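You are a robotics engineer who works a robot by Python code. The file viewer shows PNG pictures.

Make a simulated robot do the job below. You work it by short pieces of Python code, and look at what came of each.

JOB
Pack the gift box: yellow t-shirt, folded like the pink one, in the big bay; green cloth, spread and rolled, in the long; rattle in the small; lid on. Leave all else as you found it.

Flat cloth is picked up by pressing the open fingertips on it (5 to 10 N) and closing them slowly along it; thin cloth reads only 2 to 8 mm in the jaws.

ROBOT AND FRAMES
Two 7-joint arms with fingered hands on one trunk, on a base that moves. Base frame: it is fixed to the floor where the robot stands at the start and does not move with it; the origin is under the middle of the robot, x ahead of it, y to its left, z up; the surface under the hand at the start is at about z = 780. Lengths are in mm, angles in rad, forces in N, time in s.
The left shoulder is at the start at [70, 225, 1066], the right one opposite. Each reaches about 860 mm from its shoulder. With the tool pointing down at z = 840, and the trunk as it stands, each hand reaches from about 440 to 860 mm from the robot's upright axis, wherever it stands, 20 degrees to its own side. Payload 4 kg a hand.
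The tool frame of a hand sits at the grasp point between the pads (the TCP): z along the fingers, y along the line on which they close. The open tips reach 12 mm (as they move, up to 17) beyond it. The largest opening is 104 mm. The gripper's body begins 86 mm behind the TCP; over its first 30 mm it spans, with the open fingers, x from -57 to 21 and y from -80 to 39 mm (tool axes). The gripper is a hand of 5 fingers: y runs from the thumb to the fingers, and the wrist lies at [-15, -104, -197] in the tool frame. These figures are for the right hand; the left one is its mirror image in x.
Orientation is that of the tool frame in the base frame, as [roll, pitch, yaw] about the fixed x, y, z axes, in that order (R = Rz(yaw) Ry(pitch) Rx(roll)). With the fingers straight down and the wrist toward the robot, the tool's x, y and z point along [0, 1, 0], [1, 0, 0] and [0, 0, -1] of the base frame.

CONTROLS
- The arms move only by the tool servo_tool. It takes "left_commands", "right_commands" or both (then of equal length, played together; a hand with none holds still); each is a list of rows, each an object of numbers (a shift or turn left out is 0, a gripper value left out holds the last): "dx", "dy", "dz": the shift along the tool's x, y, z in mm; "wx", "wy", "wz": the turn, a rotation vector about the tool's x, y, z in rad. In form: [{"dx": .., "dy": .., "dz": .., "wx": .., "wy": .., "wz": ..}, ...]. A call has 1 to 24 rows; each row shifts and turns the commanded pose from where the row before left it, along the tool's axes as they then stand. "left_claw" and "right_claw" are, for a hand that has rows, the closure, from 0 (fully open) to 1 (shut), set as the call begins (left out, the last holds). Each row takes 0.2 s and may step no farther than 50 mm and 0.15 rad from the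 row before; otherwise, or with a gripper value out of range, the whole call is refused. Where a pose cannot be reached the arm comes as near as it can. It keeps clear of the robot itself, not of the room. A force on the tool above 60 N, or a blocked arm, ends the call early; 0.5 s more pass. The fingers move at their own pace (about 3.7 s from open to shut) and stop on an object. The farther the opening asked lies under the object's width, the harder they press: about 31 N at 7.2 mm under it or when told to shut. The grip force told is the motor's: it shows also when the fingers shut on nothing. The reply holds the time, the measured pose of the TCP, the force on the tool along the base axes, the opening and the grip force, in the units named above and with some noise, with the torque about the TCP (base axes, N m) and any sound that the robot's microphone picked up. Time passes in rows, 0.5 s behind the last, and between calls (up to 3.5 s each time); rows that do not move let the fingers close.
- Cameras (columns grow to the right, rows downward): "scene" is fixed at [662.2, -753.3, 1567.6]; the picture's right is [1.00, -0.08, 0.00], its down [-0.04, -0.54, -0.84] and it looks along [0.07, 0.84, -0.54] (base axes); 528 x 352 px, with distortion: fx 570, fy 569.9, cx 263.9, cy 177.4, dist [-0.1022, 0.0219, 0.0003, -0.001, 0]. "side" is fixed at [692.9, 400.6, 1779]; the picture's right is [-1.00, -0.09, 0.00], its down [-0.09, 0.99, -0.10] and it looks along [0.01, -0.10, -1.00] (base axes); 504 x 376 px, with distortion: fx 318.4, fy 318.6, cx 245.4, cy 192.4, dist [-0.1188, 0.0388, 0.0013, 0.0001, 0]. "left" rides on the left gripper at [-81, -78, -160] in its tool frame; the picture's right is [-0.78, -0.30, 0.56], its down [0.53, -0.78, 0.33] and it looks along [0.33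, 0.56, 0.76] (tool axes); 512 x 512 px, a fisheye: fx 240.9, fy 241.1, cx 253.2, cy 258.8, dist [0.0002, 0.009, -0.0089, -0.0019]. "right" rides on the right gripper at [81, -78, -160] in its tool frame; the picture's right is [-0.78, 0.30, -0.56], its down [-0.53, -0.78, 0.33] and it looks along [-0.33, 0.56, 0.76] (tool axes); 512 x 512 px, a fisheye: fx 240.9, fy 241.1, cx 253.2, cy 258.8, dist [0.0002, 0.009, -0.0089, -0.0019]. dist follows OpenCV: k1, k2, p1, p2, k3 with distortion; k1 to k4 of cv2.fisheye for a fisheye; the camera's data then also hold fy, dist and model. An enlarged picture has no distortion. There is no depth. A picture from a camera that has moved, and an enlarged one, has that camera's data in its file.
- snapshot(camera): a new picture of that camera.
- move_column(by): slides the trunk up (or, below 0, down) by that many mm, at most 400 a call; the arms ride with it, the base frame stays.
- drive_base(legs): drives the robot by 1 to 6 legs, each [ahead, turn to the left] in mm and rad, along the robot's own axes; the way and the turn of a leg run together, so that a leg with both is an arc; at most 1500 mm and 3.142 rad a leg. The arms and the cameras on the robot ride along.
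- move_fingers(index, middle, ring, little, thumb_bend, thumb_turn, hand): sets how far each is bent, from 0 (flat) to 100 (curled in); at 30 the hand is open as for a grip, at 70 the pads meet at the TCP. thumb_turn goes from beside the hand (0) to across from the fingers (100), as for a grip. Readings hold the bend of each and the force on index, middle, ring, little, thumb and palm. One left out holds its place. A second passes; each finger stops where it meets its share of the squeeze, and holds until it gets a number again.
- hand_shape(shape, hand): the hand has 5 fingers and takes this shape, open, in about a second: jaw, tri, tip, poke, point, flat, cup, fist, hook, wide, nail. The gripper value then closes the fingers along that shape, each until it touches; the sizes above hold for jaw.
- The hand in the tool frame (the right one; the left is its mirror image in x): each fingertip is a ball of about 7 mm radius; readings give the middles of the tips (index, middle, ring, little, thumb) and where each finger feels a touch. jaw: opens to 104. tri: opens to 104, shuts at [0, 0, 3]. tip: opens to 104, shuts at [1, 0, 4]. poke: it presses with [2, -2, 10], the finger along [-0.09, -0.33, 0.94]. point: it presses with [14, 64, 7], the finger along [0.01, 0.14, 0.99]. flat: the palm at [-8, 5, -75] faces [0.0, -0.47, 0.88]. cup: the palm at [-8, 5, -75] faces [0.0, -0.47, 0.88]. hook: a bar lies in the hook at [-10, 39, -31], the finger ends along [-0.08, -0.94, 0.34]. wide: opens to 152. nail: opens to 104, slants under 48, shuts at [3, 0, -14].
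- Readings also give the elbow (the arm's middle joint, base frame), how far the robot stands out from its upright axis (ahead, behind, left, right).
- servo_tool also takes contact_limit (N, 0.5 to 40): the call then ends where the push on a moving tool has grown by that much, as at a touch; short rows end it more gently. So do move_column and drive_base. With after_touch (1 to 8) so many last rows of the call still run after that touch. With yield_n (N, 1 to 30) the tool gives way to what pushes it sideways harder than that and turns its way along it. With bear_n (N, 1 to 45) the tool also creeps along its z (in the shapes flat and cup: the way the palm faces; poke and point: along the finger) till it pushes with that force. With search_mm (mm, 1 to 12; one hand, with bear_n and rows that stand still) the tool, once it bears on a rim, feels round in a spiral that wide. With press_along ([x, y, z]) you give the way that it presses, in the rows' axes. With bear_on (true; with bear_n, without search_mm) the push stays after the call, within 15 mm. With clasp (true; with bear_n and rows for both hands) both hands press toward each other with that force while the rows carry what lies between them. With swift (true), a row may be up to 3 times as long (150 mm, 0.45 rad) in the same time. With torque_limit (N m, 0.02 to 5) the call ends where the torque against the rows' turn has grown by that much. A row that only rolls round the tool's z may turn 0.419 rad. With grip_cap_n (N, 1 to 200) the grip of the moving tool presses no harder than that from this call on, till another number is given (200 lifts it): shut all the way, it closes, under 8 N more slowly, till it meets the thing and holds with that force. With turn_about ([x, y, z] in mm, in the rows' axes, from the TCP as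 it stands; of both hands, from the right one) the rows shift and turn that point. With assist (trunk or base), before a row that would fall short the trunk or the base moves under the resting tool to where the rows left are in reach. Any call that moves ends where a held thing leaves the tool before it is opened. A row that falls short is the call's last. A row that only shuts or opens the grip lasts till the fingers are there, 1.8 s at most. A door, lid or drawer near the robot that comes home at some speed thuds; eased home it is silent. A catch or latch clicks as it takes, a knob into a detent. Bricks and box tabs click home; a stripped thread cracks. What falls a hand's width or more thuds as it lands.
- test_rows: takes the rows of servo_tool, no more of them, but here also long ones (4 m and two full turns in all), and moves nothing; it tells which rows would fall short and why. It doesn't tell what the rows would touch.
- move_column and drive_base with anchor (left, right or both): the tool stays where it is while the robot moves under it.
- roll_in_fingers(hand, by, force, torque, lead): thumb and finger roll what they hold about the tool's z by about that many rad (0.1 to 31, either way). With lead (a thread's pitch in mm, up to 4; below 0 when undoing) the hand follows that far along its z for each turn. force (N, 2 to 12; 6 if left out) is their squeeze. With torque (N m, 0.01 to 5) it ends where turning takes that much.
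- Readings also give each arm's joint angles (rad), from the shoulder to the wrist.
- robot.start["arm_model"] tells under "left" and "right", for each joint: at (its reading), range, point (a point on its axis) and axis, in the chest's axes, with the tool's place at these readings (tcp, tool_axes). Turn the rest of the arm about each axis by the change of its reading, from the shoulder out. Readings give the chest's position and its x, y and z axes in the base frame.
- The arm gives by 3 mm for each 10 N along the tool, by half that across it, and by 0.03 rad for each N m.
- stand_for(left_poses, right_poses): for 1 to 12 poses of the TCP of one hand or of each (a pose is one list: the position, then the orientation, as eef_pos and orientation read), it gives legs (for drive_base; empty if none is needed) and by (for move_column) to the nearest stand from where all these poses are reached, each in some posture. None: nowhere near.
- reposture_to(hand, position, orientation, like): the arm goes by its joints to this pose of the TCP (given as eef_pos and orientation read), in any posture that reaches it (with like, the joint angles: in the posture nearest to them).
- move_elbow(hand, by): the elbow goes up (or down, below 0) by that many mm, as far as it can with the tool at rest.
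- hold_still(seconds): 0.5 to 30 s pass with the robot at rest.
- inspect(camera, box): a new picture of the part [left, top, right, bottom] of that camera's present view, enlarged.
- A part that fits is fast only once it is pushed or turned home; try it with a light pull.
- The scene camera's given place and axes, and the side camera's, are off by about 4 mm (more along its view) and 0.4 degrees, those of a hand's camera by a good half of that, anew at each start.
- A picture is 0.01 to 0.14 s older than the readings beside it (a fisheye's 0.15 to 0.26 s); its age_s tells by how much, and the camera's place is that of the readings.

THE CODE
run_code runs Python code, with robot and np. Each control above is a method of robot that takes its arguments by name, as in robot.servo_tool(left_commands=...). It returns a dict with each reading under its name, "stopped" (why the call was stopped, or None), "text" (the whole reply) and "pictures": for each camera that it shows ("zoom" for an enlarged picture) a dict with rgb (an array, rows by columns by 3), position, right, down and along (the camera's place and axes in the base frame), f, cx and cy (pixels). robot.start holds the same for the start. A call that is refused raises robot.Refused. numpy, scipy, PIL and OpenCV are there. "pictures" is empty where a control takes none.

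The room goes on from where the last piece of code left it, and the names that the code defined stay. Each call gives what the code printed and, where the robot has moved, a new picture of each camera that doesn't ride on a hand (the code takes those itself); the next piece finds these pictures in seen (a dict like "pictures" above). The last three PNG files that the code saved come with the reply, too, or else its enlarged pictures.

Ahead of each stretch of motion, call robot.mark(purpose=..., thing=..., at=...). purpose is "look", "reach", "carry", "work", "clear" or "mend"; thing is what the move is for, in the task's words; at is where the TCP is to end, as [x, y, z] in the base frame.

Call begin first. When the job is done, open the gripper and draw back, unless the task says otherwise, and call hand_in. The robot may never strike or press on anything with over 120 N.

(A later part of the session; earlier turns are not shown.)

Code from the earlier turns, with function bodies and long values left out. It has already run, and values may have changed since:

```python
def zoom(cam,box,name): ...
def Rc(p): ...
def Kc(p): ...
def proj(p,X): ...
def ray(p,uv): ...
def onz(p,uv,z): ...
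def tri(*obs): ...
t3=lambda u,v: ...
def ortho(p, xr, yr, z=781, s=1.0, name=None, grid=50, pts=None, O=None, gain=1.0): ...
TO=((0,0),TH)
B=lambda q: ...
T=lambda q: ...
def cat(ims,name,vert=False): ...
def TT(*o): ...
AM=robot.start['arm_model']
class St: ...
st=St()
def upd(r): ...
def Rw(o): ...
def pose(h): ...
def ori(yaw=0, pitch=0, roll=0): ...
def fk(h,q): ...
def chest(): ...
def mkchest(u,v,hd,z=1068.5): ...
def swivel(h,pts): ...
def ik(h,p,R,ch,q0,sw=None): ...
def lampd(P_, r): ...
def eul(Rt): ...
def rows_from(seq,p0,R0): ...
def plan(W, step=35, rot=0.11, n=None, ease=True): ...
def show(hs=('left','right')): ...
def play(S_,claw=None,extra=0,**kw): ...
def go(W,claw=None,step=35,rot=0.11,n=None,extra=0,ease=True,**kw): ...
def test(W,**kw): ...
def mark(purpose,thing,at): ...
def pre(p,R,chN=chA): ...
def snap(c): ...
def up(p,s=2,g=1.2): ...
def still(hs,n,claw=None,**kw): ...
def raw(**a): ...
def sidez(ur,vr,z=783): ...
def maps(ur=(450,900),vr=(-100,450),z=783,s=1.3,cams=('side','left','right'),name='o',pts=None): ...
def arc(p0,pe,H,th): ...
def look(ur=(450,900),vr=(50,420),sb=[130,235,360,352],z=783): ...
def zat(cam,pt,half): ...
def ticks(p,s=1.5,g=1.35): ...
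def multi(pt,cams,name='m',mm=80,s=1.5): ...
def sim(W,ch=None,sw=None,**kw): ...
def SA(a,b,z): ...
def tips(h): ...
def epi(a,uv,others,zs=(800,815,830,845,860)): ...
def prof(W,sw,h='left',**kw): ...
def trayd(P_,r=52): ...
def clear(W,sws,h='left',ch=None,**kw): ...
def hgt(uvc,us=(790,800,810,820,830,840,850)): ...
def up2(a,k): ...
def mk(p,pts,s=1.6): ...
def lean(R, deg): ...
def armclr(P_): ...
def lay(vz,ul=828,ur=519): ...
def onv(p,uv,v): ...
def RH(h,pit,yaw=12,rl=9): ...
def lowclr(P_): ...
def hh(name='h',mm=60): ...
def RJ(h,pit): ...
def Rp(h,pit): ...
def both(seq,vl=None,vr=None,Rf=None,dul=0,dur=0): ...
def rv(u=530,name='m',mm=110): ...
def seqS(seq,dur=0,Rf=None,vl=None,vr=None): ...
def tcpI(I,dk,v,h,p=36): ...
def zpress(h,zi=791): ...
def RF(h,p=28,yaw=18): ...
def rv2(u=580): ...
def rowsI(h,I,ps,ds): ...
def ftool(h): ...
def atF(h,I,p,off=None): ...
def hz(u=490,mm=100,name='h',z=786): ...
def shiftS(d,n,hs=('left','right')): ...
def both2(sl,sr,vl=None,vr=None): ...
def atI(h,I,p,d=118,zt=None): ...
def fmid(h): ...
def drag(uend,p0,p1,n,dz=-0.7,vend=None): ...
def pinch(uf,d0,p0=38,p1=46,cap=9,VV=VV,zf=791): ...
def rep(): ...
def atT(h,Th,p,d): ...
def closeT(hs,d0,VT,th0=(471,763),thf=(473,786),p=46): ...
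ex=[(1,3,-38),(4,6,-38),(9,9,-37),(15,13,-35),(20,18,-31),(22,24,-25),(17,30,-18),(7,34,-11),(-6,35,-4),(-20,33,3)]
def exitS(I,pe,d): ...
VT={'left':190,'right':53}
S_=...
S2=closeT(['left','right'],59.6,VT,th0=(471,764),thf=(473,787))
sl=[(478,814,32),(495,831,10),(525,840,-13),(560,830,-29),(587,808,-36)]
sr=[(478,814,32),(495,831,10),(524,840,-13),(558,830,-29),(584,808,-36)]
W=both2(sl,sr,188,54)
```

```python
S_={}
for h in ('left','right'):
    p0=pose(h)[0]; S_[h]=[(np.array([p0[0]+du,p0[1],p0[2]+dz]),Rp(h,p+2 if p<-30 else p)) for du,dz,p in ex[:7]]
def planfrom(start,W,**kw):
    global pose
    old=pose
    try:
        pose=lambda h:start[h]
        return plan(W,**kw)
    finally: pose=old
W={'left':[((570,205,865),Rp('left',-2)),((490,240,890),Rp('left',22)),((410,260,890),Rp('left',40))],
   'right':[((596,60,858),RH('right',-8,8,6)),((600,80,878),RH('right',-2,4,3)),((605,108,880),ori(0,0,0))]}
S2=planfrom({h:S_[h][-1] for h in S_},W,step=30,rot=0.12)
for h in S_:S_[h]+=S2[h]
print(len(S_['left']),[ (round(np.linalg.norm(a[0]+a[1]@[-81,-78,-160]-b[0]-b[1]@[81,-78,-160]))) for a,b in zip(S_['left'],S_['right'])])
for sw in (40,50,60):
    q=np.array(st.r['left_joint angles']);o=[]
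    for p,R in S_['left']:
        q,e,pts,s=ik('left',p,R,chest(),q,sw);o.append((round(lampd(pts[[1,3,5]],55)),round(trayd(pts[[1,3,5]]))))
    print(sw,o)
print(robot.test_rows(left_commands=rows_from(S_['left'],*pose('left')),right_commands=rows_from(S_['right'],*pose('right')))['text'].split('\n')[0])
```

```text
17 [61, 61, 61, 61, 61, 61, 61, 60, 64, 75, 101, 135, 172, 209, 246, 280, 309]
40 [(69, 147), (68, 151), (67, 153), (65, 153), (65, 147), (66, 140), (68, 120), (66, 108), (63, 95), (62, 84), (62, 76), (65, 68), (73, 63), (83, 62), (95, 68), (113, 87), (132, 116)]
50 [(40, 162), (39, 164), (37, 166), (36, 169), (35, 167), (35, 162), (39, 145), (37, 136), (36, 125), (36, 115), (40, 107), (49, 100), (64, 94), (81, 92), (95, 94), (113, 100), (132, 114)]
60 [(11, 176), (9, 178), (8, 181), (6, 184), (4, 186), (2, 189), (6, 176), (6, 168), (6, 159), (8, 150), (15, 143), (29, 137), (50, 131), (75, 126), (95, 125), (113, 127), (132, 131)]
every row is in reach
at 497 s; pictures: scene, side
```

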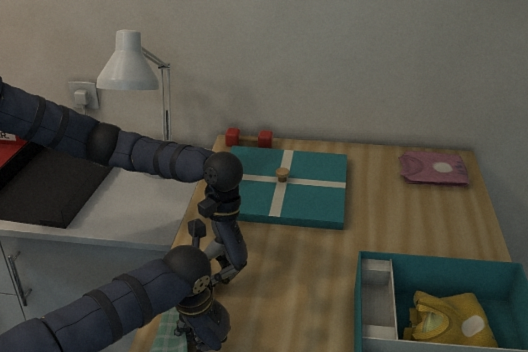

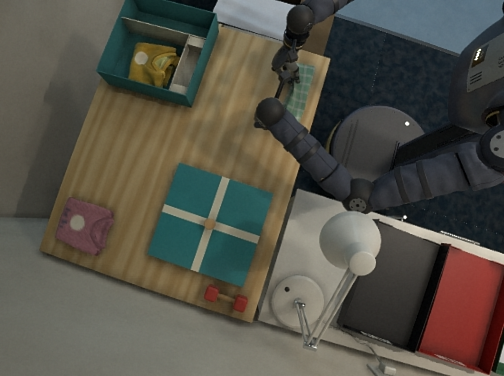

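```python
S_={}
for h in ('left','right'):
    p0=pose(h)[0]; S_[h]=[(np.array([p0[0]+du,p0[1],p0[2]+dz]),Rp(h,p+2 if p<-30 else p)) for du,dz,p in ex[:7]]
W={'left':[((560,188,842),Rp('left',-2)),((485,205,850),Rp('left',22)),((410,255,880),Rp('left',40))],
   'right':[((596,54,858),RH('right',-8,8,6)),((600,74,878),RH('right',-2,4,3)),((605,108,880),ori(0,0,0))]}
S2=planfrom({h:S_[h][-1] for h in S_},W,step=30,rot=0.12)
for h in S_:S_[h]+=S2[h]
print(len(S_['left']),[ (round(np.linalg.norm(a[0]+a[1]@[-81,-78,-160]-b[0]-b[1]@[81,-78,-160]))) for a,b in zip(S_['left'],S_['right'])])
for sw in (55,60):
    q=np.array(st.r['left_joint angles']);o=[]
    for p,R in S_['left']:
        q,e,pts,s=ik('left',p,R,chest(),q,sw);o.append(round(lampd(pts[[1,3,5]],55)))
    print(sw,o)
mark('clear','green cloth',(605,108,880))
play(S_,claw={'left':0.35,'right':0.05})
show();rep()
maps((400,820),(-80,330),z=795,s=1.5,name='o')
multi((600,120,790),['scene','side'],name='m',mm=170,s=1.5)
```

```text
18 [61, 61, 61, 61, 61, 61, 61, 58, 62, 74, 102, 135, 171, 205, 236, 265, 290, 311]
55 [25, 24, 23, 21, 19, 18, 23, 27, 32, 40, 51, 66, 86, 107, 124, 133, 136, 140]
60 [11, 9, 8, 6, 4, 2, 6, 11, 16, 24, 36, 53, 75, 99, 118, 132, 136, 140]
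  | left joints allow a turn about the tool's z of: [3.491, -0.175]
  | right joints allow a turn about the tool's z of: [1.047, -2.269]
left p [409.2 254.1 879.7] y [0.72, -0.21, 0.66] z [0.64, -0.15, -0.75] F [ 1.2 -0.2  1.1] w 68.0 g 0.1 ff [0.1, 0.0, 0.0, 0.0, 0.0, 0.0] 
    elbow [ -53.9  474.1 1007. ] sw 77 q [-0.89, 0.78, 0.07, 2.48, -0.7, -0.32, 1.25] lamp 144
right p [604.7 107.4 879. ] y [1.0, -0.0, 0.0] z [0.0, -0.0, -1.0] F [-0.1 -1.5 -0.3] w 97.4 g 0.1 ff [0.1, 0.0, 0.1, 0.1, 0.1, 0.0] 
    elbow [ 431.7 -210.5 1082. ] sw 79 q [1.3, 0.06, -1.54, 1.47, 0.66, -1.46, 1.45] lamp 309
t 500.7 stopped None chest [  43.1   14.9 1172.4] hd -0.1
left [[439.5, 236.8, 903.0], [444.2, 254.3, 903.2], [381.3, 262.2, 850.4]] [[-8.5, 40.8, 4.5], [9.6, 40.8, 4.7], [0.0, -41.2, 3.0]]
right [[656.2, 115.0, 874.2], [662.0, 98.4, 874.9], [548.0, 107.3, 877.6]] [[7.6, 51.4, 4.9], [-9.0, 57.2, 4.2], [-0.1, -56.8, 1.3]]
at 501 s; pictures: scene, side, o.png, m.png
```

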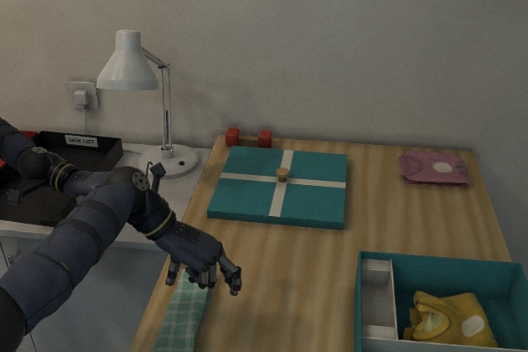

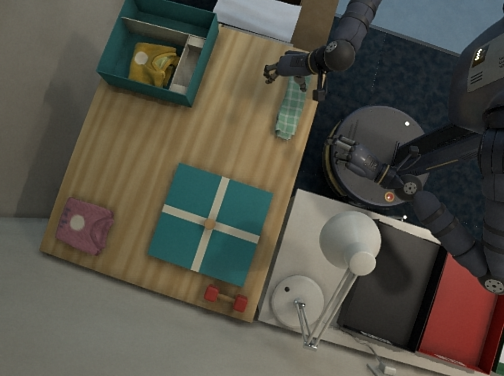

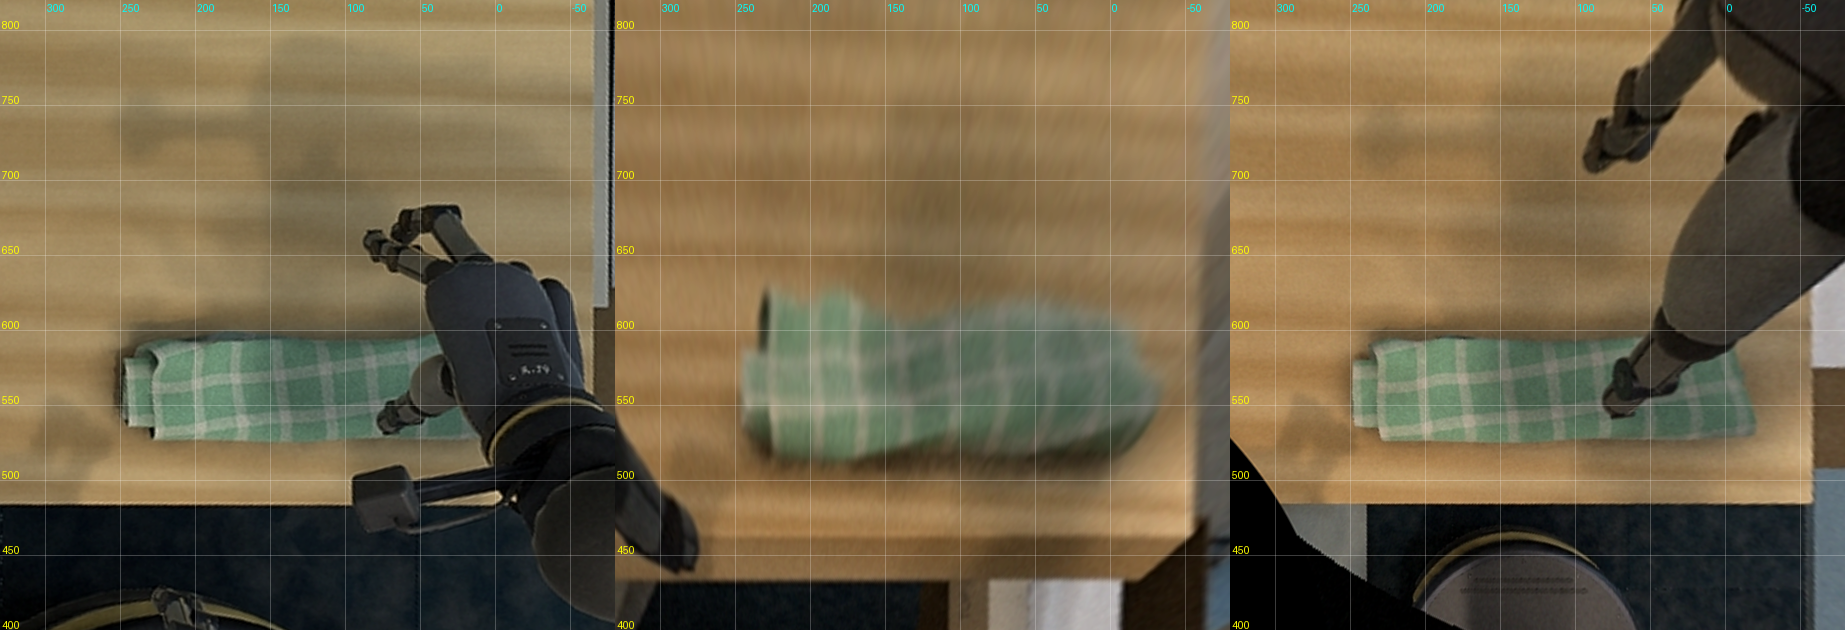

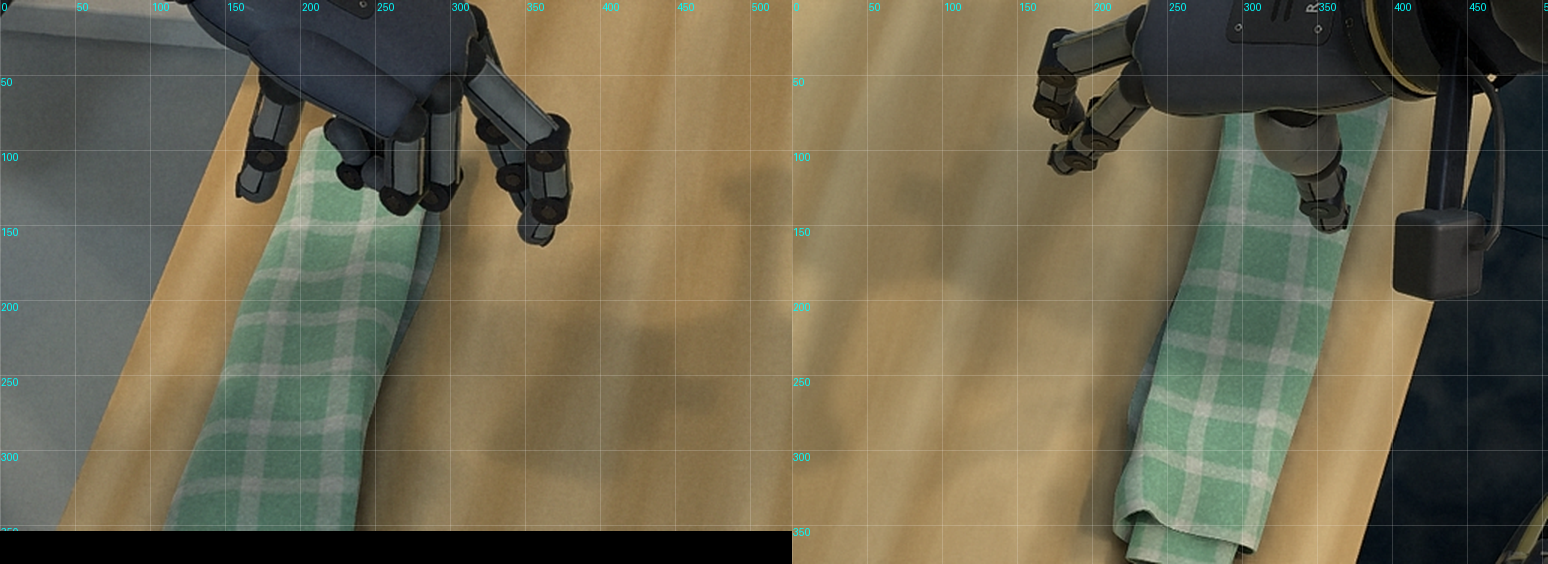

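```python
ims=[]
for c,pt,mm in (('left',(560,130,790),110),('right',(560,200,790),90),('side',(560,235,790),20)):
    ims.append(ticks(zat(c,pt,mm),1.25))
cat(ims,'h')
multi((1020,85,840),['scene','side'],name='m',mm=200,s=1.8)
```

```text
at 501 s; pictures: h.png, m.png
```

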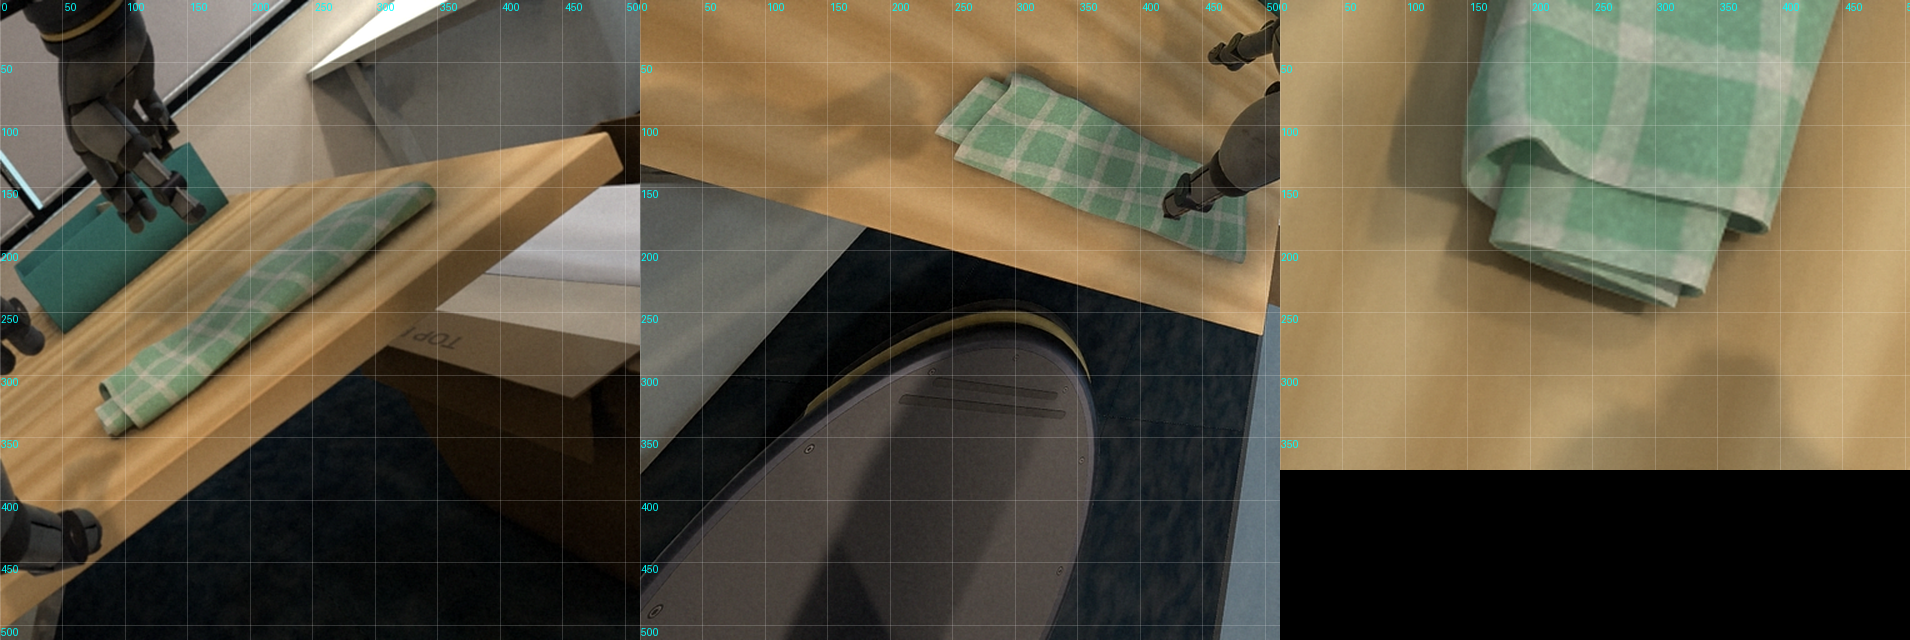

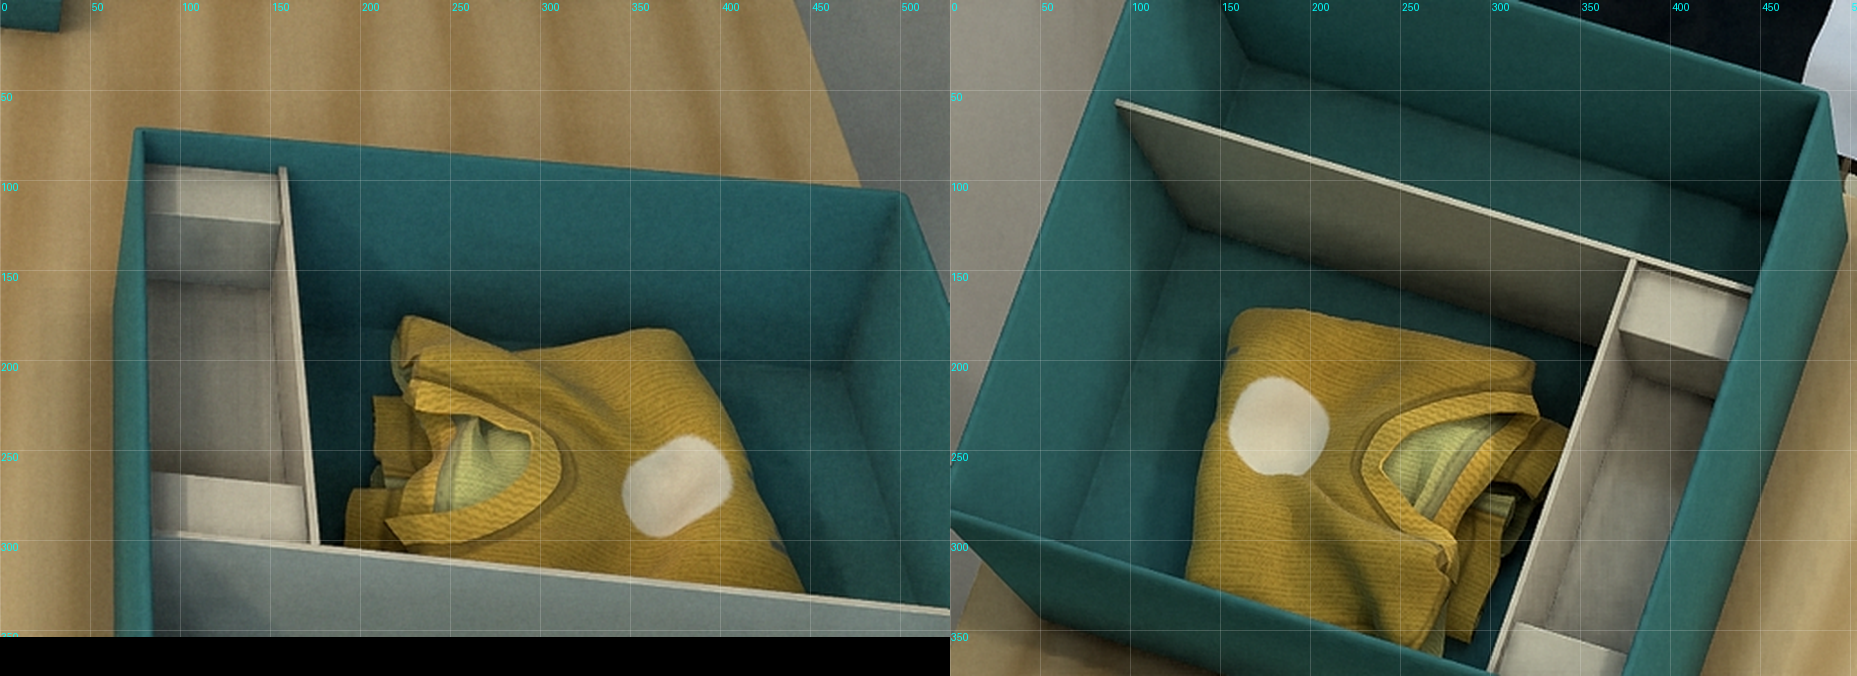

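```python
R=ori(0,0.5,0)
W={'right':[((572,111,850),R),((561,112,818),R),((561,112,797),R)]}
mark('reach','green cloth',(561,112,793))
S_=plan(W,step=22);S_['right']+=[(np.array([561,112,794.]),R),(np.array([561,112,792.8]),R)]
play(S_,claw={'right':0.15})
show(['right']);print(tips('right')[[0,1,4]].round(1))
still(['right'],13,claw={'right':0.85},grip_cap_n=8)
show(['right']);print(tips('right')[[0,1,4]].round(1),ftool('right')[[0,1,4]].round(1))
ims=[]
for c,pt,mm in (('left',(560,120,790),110),('right',(560,140,790),130),('side',(560,120,790),55)):
    ims.append(ticks(zat(c,pt,mm),1.25))
cat(ims,'h')
```

```text
| right joints allow a turn about the tool's z of: [1.047, -1.222]
right p [561.  112.  792.6] y [1.0, -0.0, 0.01] z [0.01, -0.0, -1.0] F [-0.3 -0.2  1.1] w 88.6 g 0.1 ff [0.0, 0.0, 0.1, 0.0, 0.0, 0.0] 
    elbow [ 415.6 -206.8 1037. ] sw 79 q [1.16, 0.05, -1.67, 1.5, 0.5, -1.42, 1.6] lamp 301
t 502.5 stopped None chest [  43.2   15.  1172.6] hd -0.1
[[611.4 119.2 789.2]
 [611.8 103.7 789.2]
 [508.9 112.4 788.9]]
right p [561.1 111.9 794.1] y [1.0, -0.0, 0.01] z [0.01, -0.0, -1.0] F [-0.3 -0.2  3.4] w 12.0 g 0.7 ff [0.0, 0.0, 0.0, 0.0, 0.1, 0.0] 
    elbow [ 415.8 -207.7 1038. ] sw 79 q [1.17, 0.05, -1.67, 1.51, 0.51, -1.42, 1.6] lamp 301
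t 506.5 stopped None chest [  42.9   15.  1172.6] hd -0.1
[[572.  121.  789.5]
 [570.7 103.5 791.5]
 [540.8 111.9 791.2]] [[  9.1  10.9   4.7]
 [ -8.4   9.6   2.7]
 [ -0.  -20.3   2.6]]
at 507 s; pictures: scene, side, h.png
```

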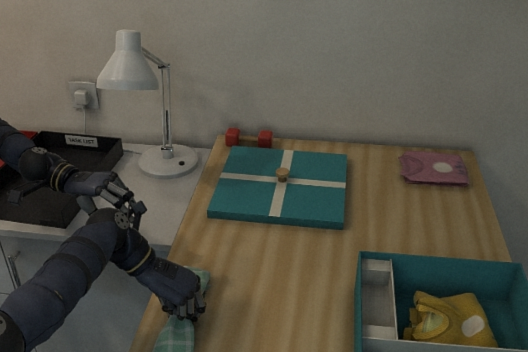

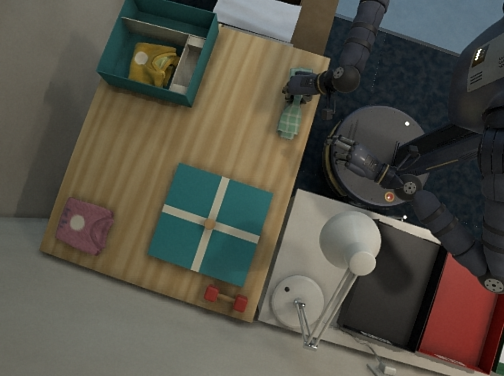

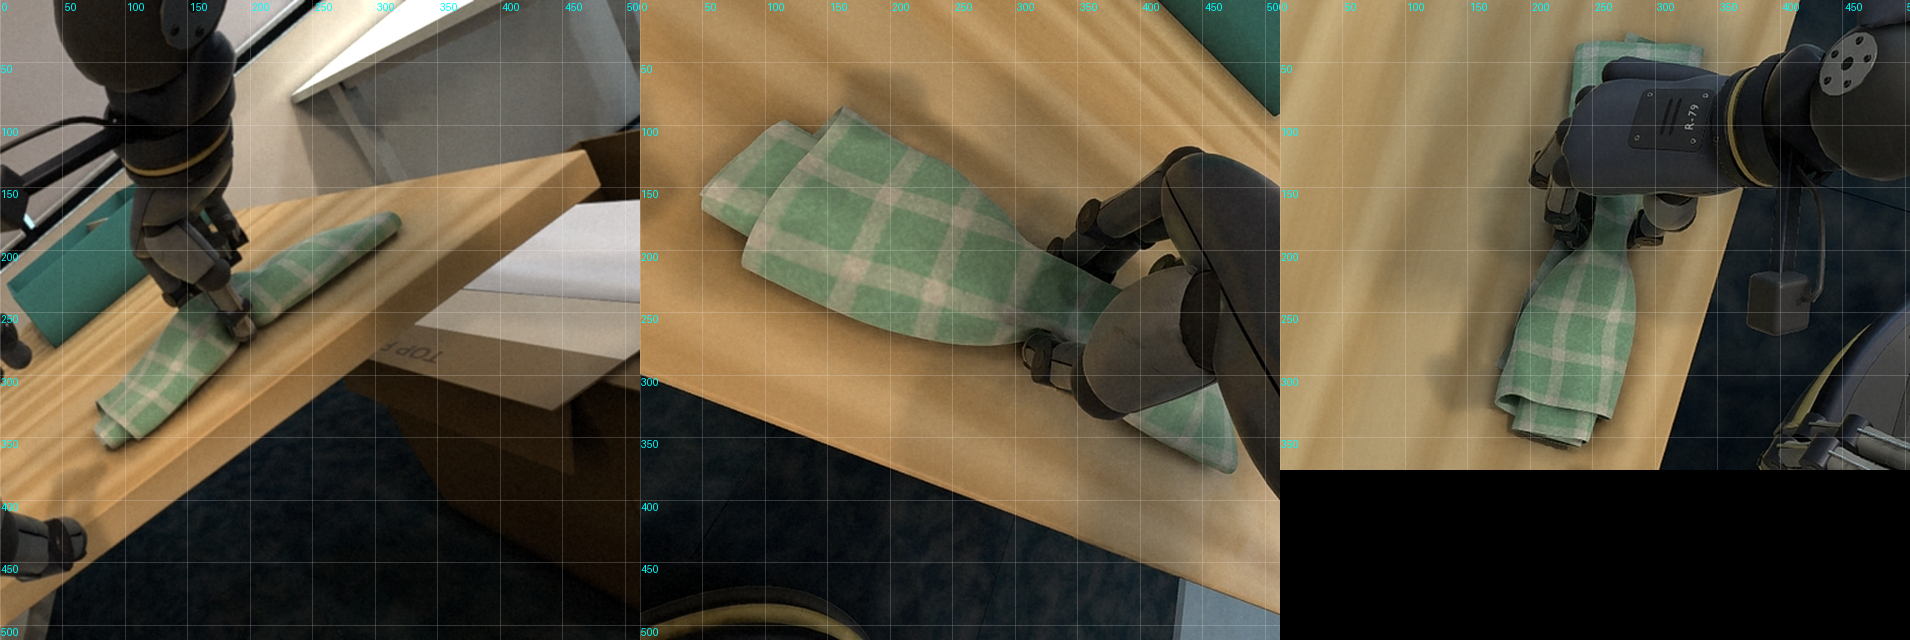

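```python
still(['right'],3,claw={'right':1.0},grip_cap_n=8)
print(ftool('right')[[0,1,4]].round(1),st.r['right_grip_force'],st.r['right_gripper_width'])
mark('carry','green cloth',(566,112,845))
p0,R=pose('right')
play({'right':[(p0+np.array([du,0,dz]),R) for du,dz in ((0,4),(0,12),(1,23),(2,35),(4,46),(5,52))]})
show(['right']);print(ftool('right')[[0,1,4]].round(1))
ims=[]
for c,pt,mm in (('left',(560,120,810),120),('right',(560,140,820),150),('side',(560,120,820),55)):
    ims.append(ticks(zat(c,pt,mm),1.25))
cat(ims,'h')
multi((560,120,830),['scene'],name='m',mm=170,s=1.8)
```

```text
[[  8.7   7.2   3. ]
 [ -9.2   8.9   4. ]
 [ -0.8 -15.3   2.2]] 7.5 10.4
  | right joints allow a turn about the tool's z of: [1.222, -2.618]
right p [566.8 112.2 845.1] y [1.0, -0.0, 0.01] z [0.01, -0.0, -1.0] F [-1.   0.1 -0.9] w 6.4 g 8.3 ff [0.0, 0.0, 0.0, 0.0, 0.0, 0.0] 
    elbow [ 425.6 -210.8 1063. ] sw 79 q [1.24, 0.06, -1.61, 1.57, 0.59, -1.49, 1.57] lamp 295
t 509.6 stopped None chest [  43.3   15.  1173.1] hd -0.1
[[  8.5   6.5   3.8]
 [ -9.7   8.    2.5]
 [  0.4 -12.3   1.8]]
at 510 s; pictures: scene, side, h.png, m.png
```

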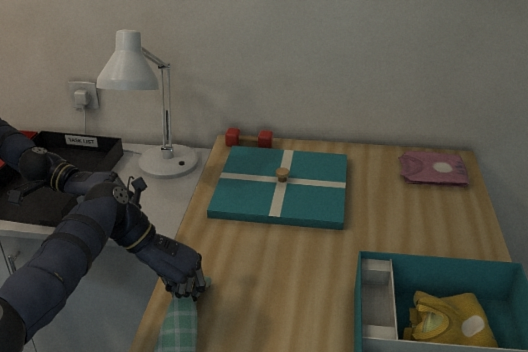

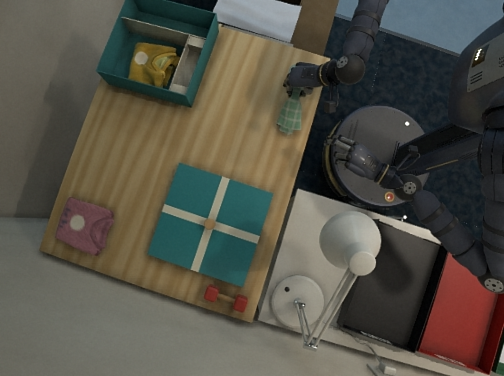

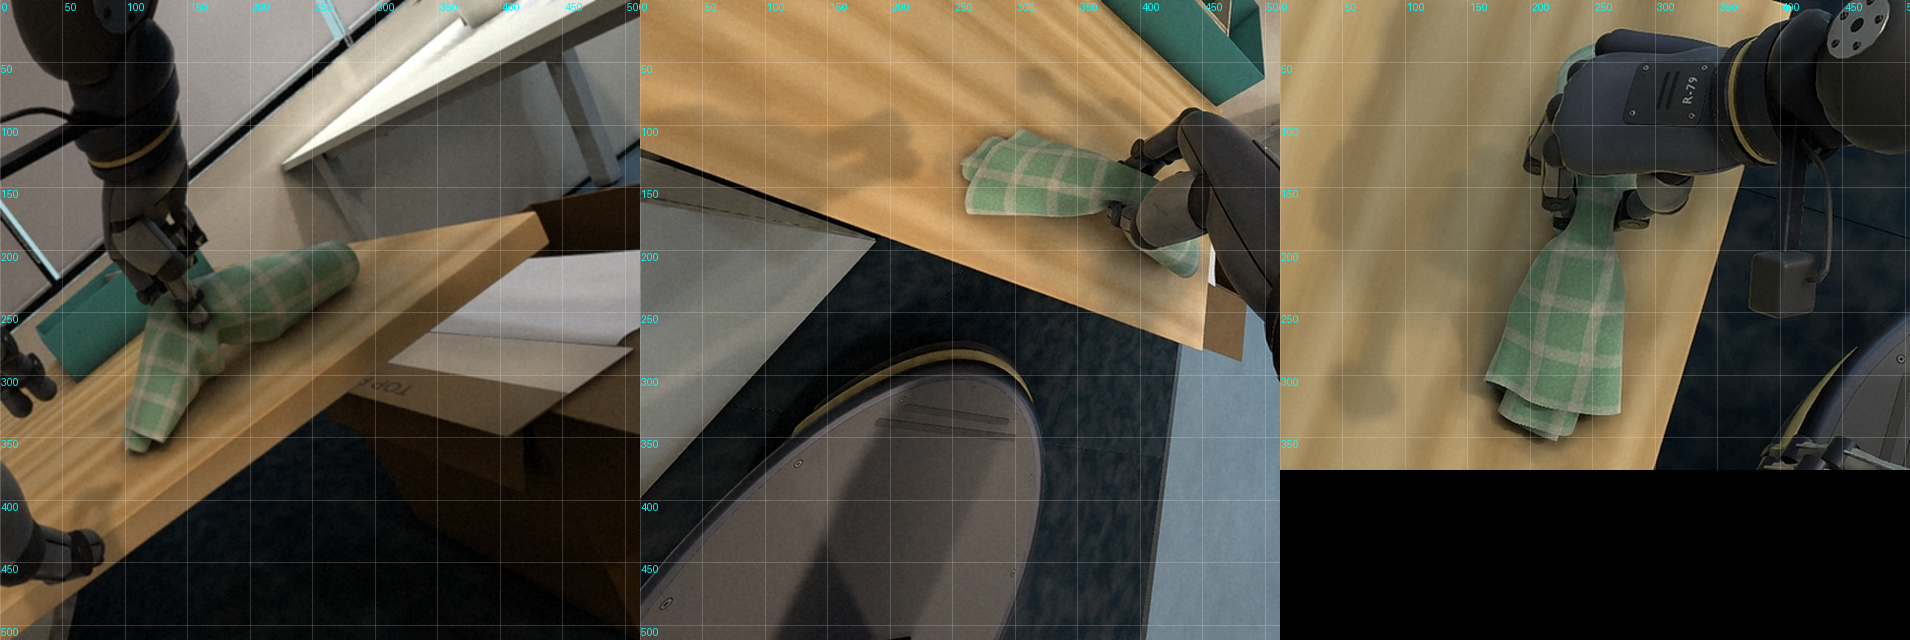

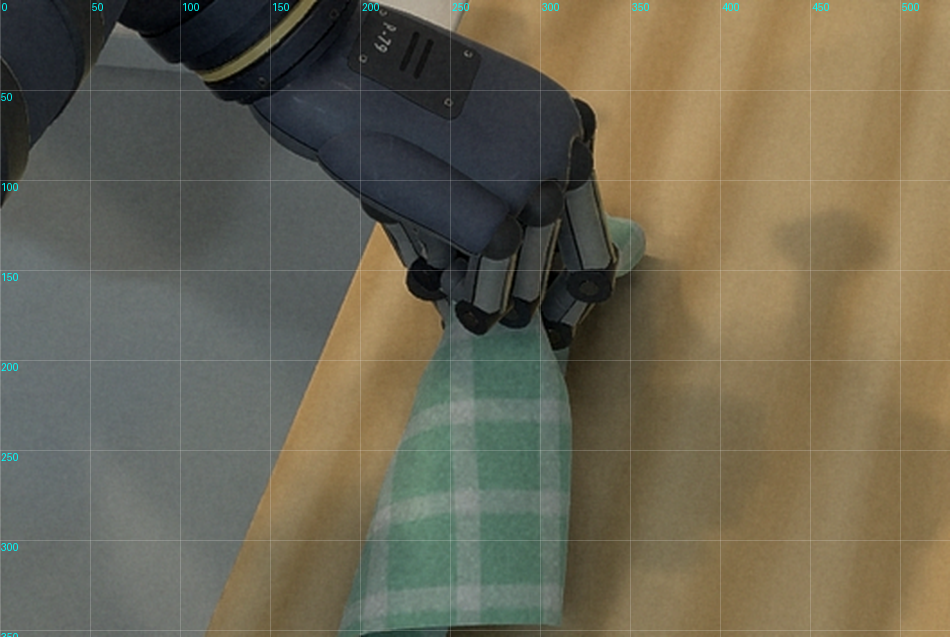

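```python
ims=[]
for c,pt,mm in (('left',(560,120,810),75),('right',(560,170,820),75)):
    p=zat(c,pt,mm);p2=dict(p);p2['rgb']=np.clip(p['rgb']*1.5,0,255).astype(np.uint8);ims.append(ticks(p2,1.8))
cat(ims,'h')
```

```text
at 510 s; pictures: h.png
```

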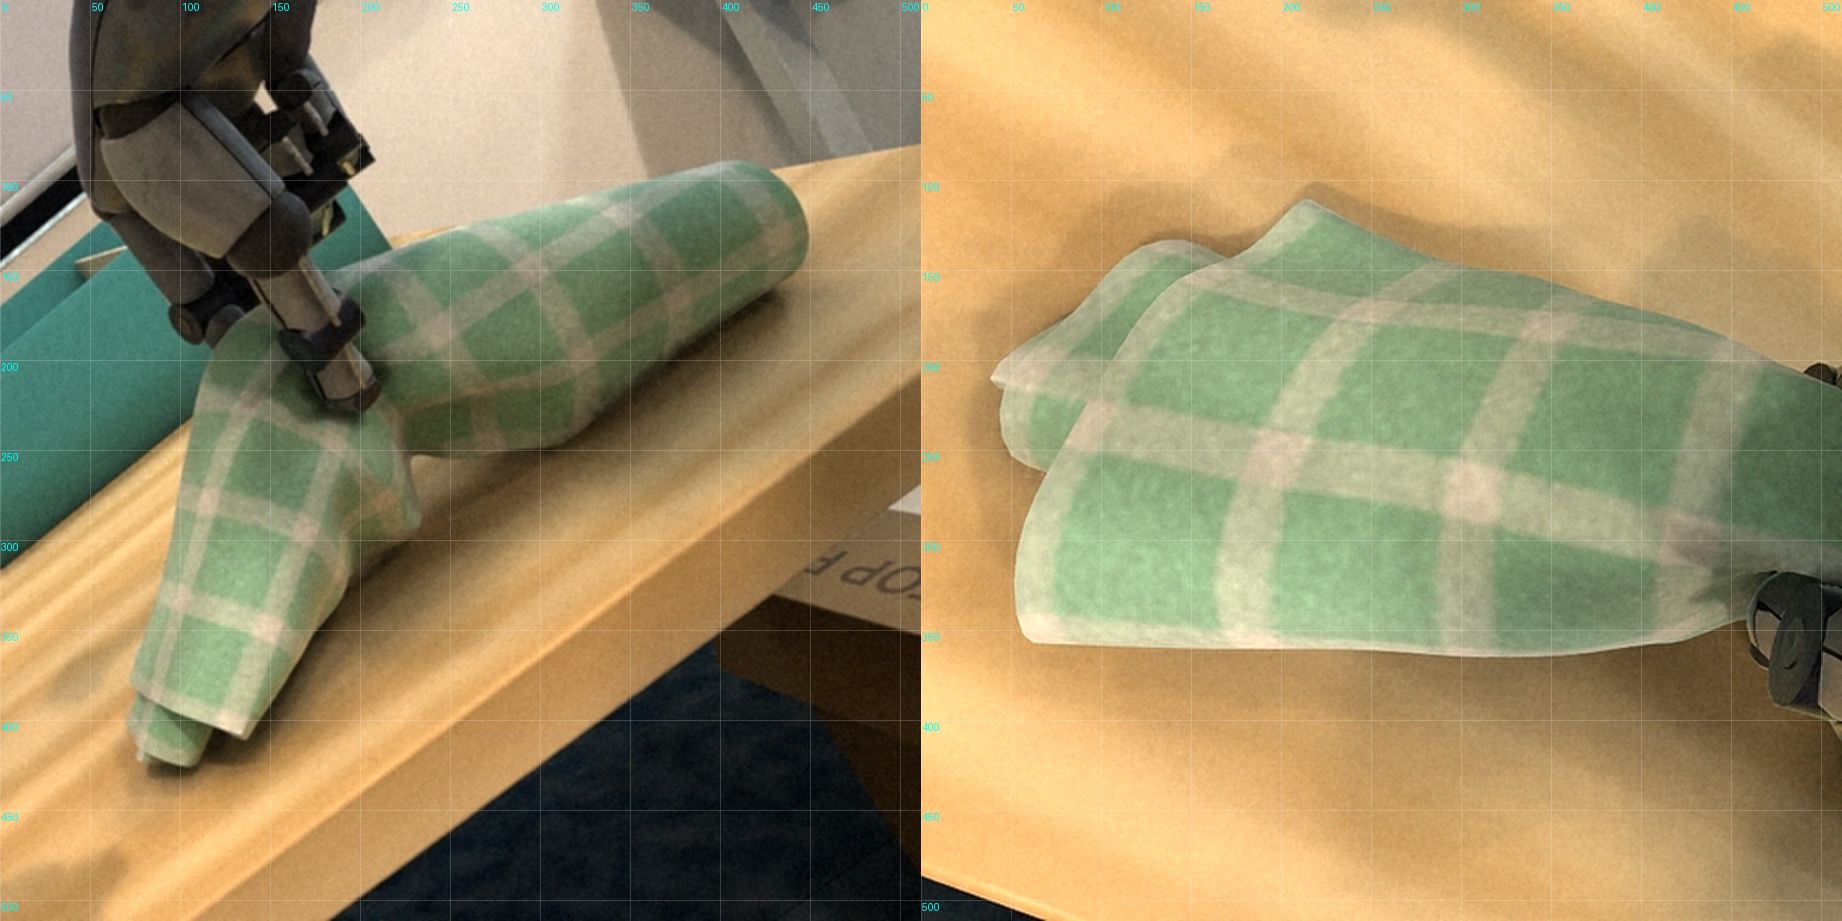

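```python
print(np.round(AM['right']['range'],2).tolist(),np.round(AM['left']['range'],2).tolist())
q0=np.array(st.r['right_joint angles'])
for (cu,cv,hd,cz) in ((330,15,0,1172),(330,15,10,1172),(330,30,15,1172),(310,30,20,1172),(330,15,0,1100),(330,15,10,1100)):
    ch=mkchest(cu,cv,hd,cz);out=[]
    for p,R in (((1023,20,930),ori(90,-10,0)),((1023,-13,822),ori(90,-12,0)),((1023,-13,822),ori(90,0,0))):
        q=q0.copy()
        for f in (0.3,0.6,1):
            q,e,pts,s=ik('right',np.array([cu+540,100,950])*(1-f)+np.array(p)*f,ori(90*f,-10,0) if f<1 else R,ch,q,70)
        out.append((round(e),round(np.linalg.norm(pts[5]-pts[1])),round(s),pts[3].round().tolist()))
    print((cu,cv,hd,cz),out,np.round(q,2).tolist())
im=ortho(snap('side') if False else sidez((0,700),(-450,500),150),(0,700),(-450,500),z=150,s=0.8,O=TO,gain=1.6,name='o')
```

```text
[[-1.15, 2.97], [-0.4, 2.57], [-2.57, 2.57], [0.03, 2.51], [-2.86, 2.86], [-2.01, 2.01], [-3.0, 3.0]] [[-1.15, 2.97], [-0.4, 2.57], [-2.57, 2.57], [0.03, 2.51], [-2.86, 2.86], [-2.01, 2.01], [-3.0, 3.0]]
(330, 15, 0, 1172) [(14, 641, 70, [720.0, -129.0, 1155.0]), (20, 641, 70, [717.0, -143.0, 1102.0]), (17, 641, 70, [718.0, -164.0, 1093.0])] [1.34, -0.08, -1.53, 0.13, 2.15, -1.23, -1.54]
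(330, 15, 10, 1172) [(0, 618, 70, [766.0, -197.0, 1126.0]), (0, 626, 70, [756.0, -197.0, 1078.0]), (0, 623, 70, [751.0, -226.0, 1067.0])] [1.22, 0.32, -1.19, 0.6, 1.79, -1.22, -1.31]
(330, 30, 15, 1172) [(0, 595, 70, [778.0, -217.0, 1114.0]), (0, 605, 70, [765.0, -220.0, 1065.0]), (0, 603, 70, [757.0, -245.0, 1055.0])] [1.14, 0.53, -1.12, 0.82, 1.76, -1.21, -1.23]
(310, 30, 20, 1172) [(0, 596, 70, [774.0, -211.0, 1115.0]), (0, 606, 70, [762.0, -213.0, 1065.0]), (0, 606, 70, [753.0, -236.0, 1056.0])] [1.12, 0.62, -1.07, 0.8, 1.77, -1.23, -1.25]
(330, 15, 0, 1100) [(15, 641, 70, [720.0, -129.0, 1120.0]), (11, 641, 70, [722.0, -142.0, 1066.0]), (7, 641, 70, [725.0, -163.0, 1057.0])] [1.44, -0.08, -1.39, 0.13, 2.01, -1.35, -1.47]
(330, 15, 10, 1100) [(0, 619, 70, [768.0, -195.0, 1092.0]), (0, 615, 70, [762.0, -216.0, 1035.0]), (0, 610, 70, [756.0, -247.0, 1023.0])] [1.31, 0.39, -1.19, 0.75, 1.78, -1.29, -1.16]
at 510 s; pictures: o.png
```

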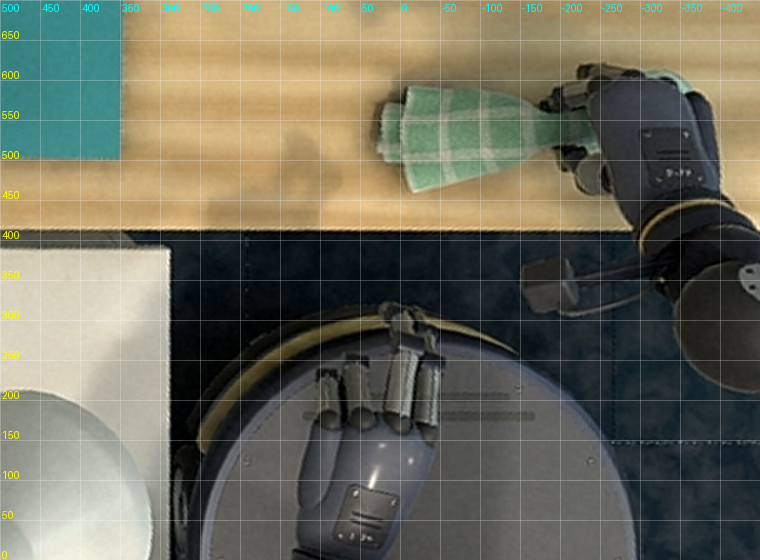

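```python
W={'right':[((570,108,900),ori(5,0,0)),((565,50,970),ori(40,-5,0)),((548,-35,1000),ori(77,-8,0))],
   'left':[((430,256,885),Rp('left',37)),((462,262,895),Rp('left',33)),((490,265,900),Rp('left',30))]}
print(test(W)['text'].split('\n')[0])
clear(W,[30,50,75]);clear(W,[50,70],h='right')
mark('carry','green cloth',(548,-35,1000))
go(W,step=28,rot=0.11)
show();print(ftool('right')[[0,1,4]].round(1))
ims=[]
for c,pt,mm in (('left',(548,-35,970),110),('right',(548,-35,970),170),('side',(548,-35,970),65)):
    p=zat(c,pt,mm);p2=dict(p);p2['rgb']=np.clip(p['rgb']*1.3,0,255).astype(np.uint8);ims.append(ticks(p2,1.25))
cat(ims,'h')
```

```text
16 rows: every row is in reach
left fingertips at the last pose, as now bent (base frame): [[563.0, 134.0, 918.0], [571.0, 150.0, 917.0], [515.0, 197.0, 942.0], [516.0, 209.0, 947.0], [503.0, 173.0, 875.0]]
right fingertips at the last pose, as now bent (base frame): [[523.0, -138.0, 996.0], [539.0, -144.0, 996.0], [553.0, -153.0, 1067.0], [564.0, -159.0, 1071.0], [523.0, -159.0, 1000.0]]
every row is in reach
sw,lamp,low,-err [(30, 66.0, 48.0, -0.0), (50, 66.0, 92.0, -0.0), (75, 54.0, 146.0, -0.0)] q [-0.4, 1.08, -0.06, 2.41, 0.09, -0.62, 0.93]
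sw,lamp,low,-err [(50, 299.0, 184.0, -0.0), (70, 299.0, 222.0, -0.0)] q [1.34, 0.55, -1.15, 1.73, 1.53, -1.4, -0.22]
  | left joints allow a turn about the tool's z of: [0.524, -1.92]
  | right joints allow a turn about the tool's z of: [3.491, -2.618]
left p [490.2 265.  899.4] y [0.83, -0.21, 0.52] z [0.5, -0.16, -0.85] F [ 0.6 -0.3 -0.8] w 68.0 g 0.0 ff [0.0, 0.0, 0.0, 0.0, 0.1, 0.0] 
    elbow [  94.3  551.3 1059. ] sw 86 q [-0.35, 1.24, -0.2, 2.4, -0.13, -0.61, 1.25] lamp 42
right p [ 547.3  -34.5 1000.6] y [0.23, 0.96, -0.14] z [-0.03, -0.14, -0.99] F [-1.4  0.7 -0.4] w 3.2 g 8.2 ff [0.1, 0.0, 0.0, 0.0, 0.0, 0.0] 
    elbow [ 396.9 -375.2 1138. ] sw 77 q [1.44, 0.58, -1.28, 1.74, 1.6, -1.31, -0.21] lamp 529
t 513.6 stopped None chest [  43.3   15.  1172. ] hd -0.1
[[  8.9   5.1   3.6]
 [ -7.9   6.    3.6]
 [  1.9 -13.2   3. ]]
at 515 s; pictures: scene, side, h.png
```

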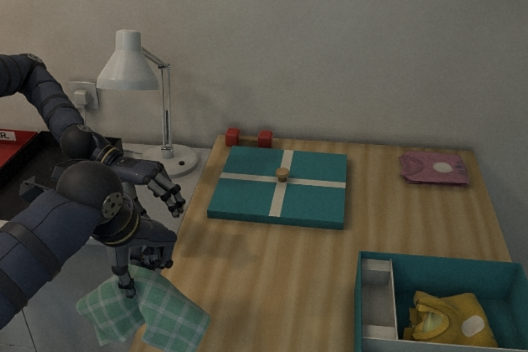

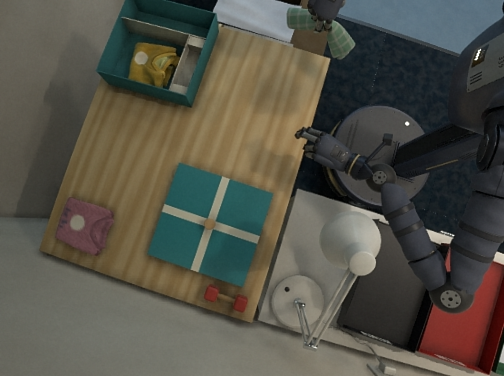

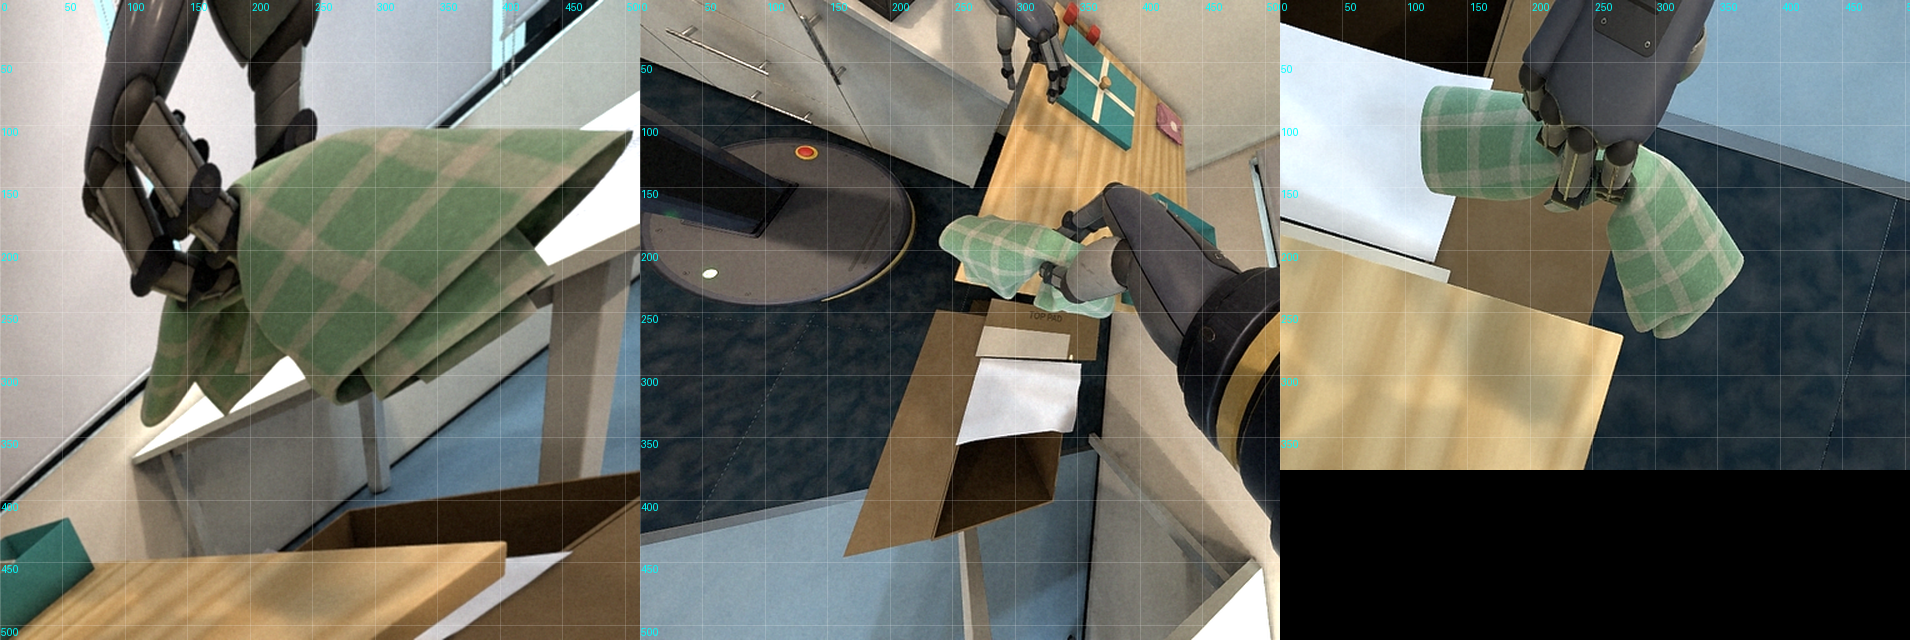

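```python
ims=[]
for c,pt,mm in (('scene',(548,-35,960),100),('left',(548,-35,965),100)):
    p=zat(c,pt,mm);p2=dict(p);p2['rgb']=np.clip(p['rgb']*1.4,0,255).astype(np.uint8);ims.append(ticks(p2,1.8))
cat(ims,'h')
ims=[]
for c,pt,mm in (('right',(520,-35,960),90),('side',(548,-35,965),50)):
    p=zat(c,pt,mm);p2=dict(p);p2['rgb']=np.clip(p['rgb']*1.3,0,255).astype(np.uint8);ims.append(ticks(p2,1.8))
cat(ims,'m')
```

```text
at 515 s; pictures: h.png, m.png
```

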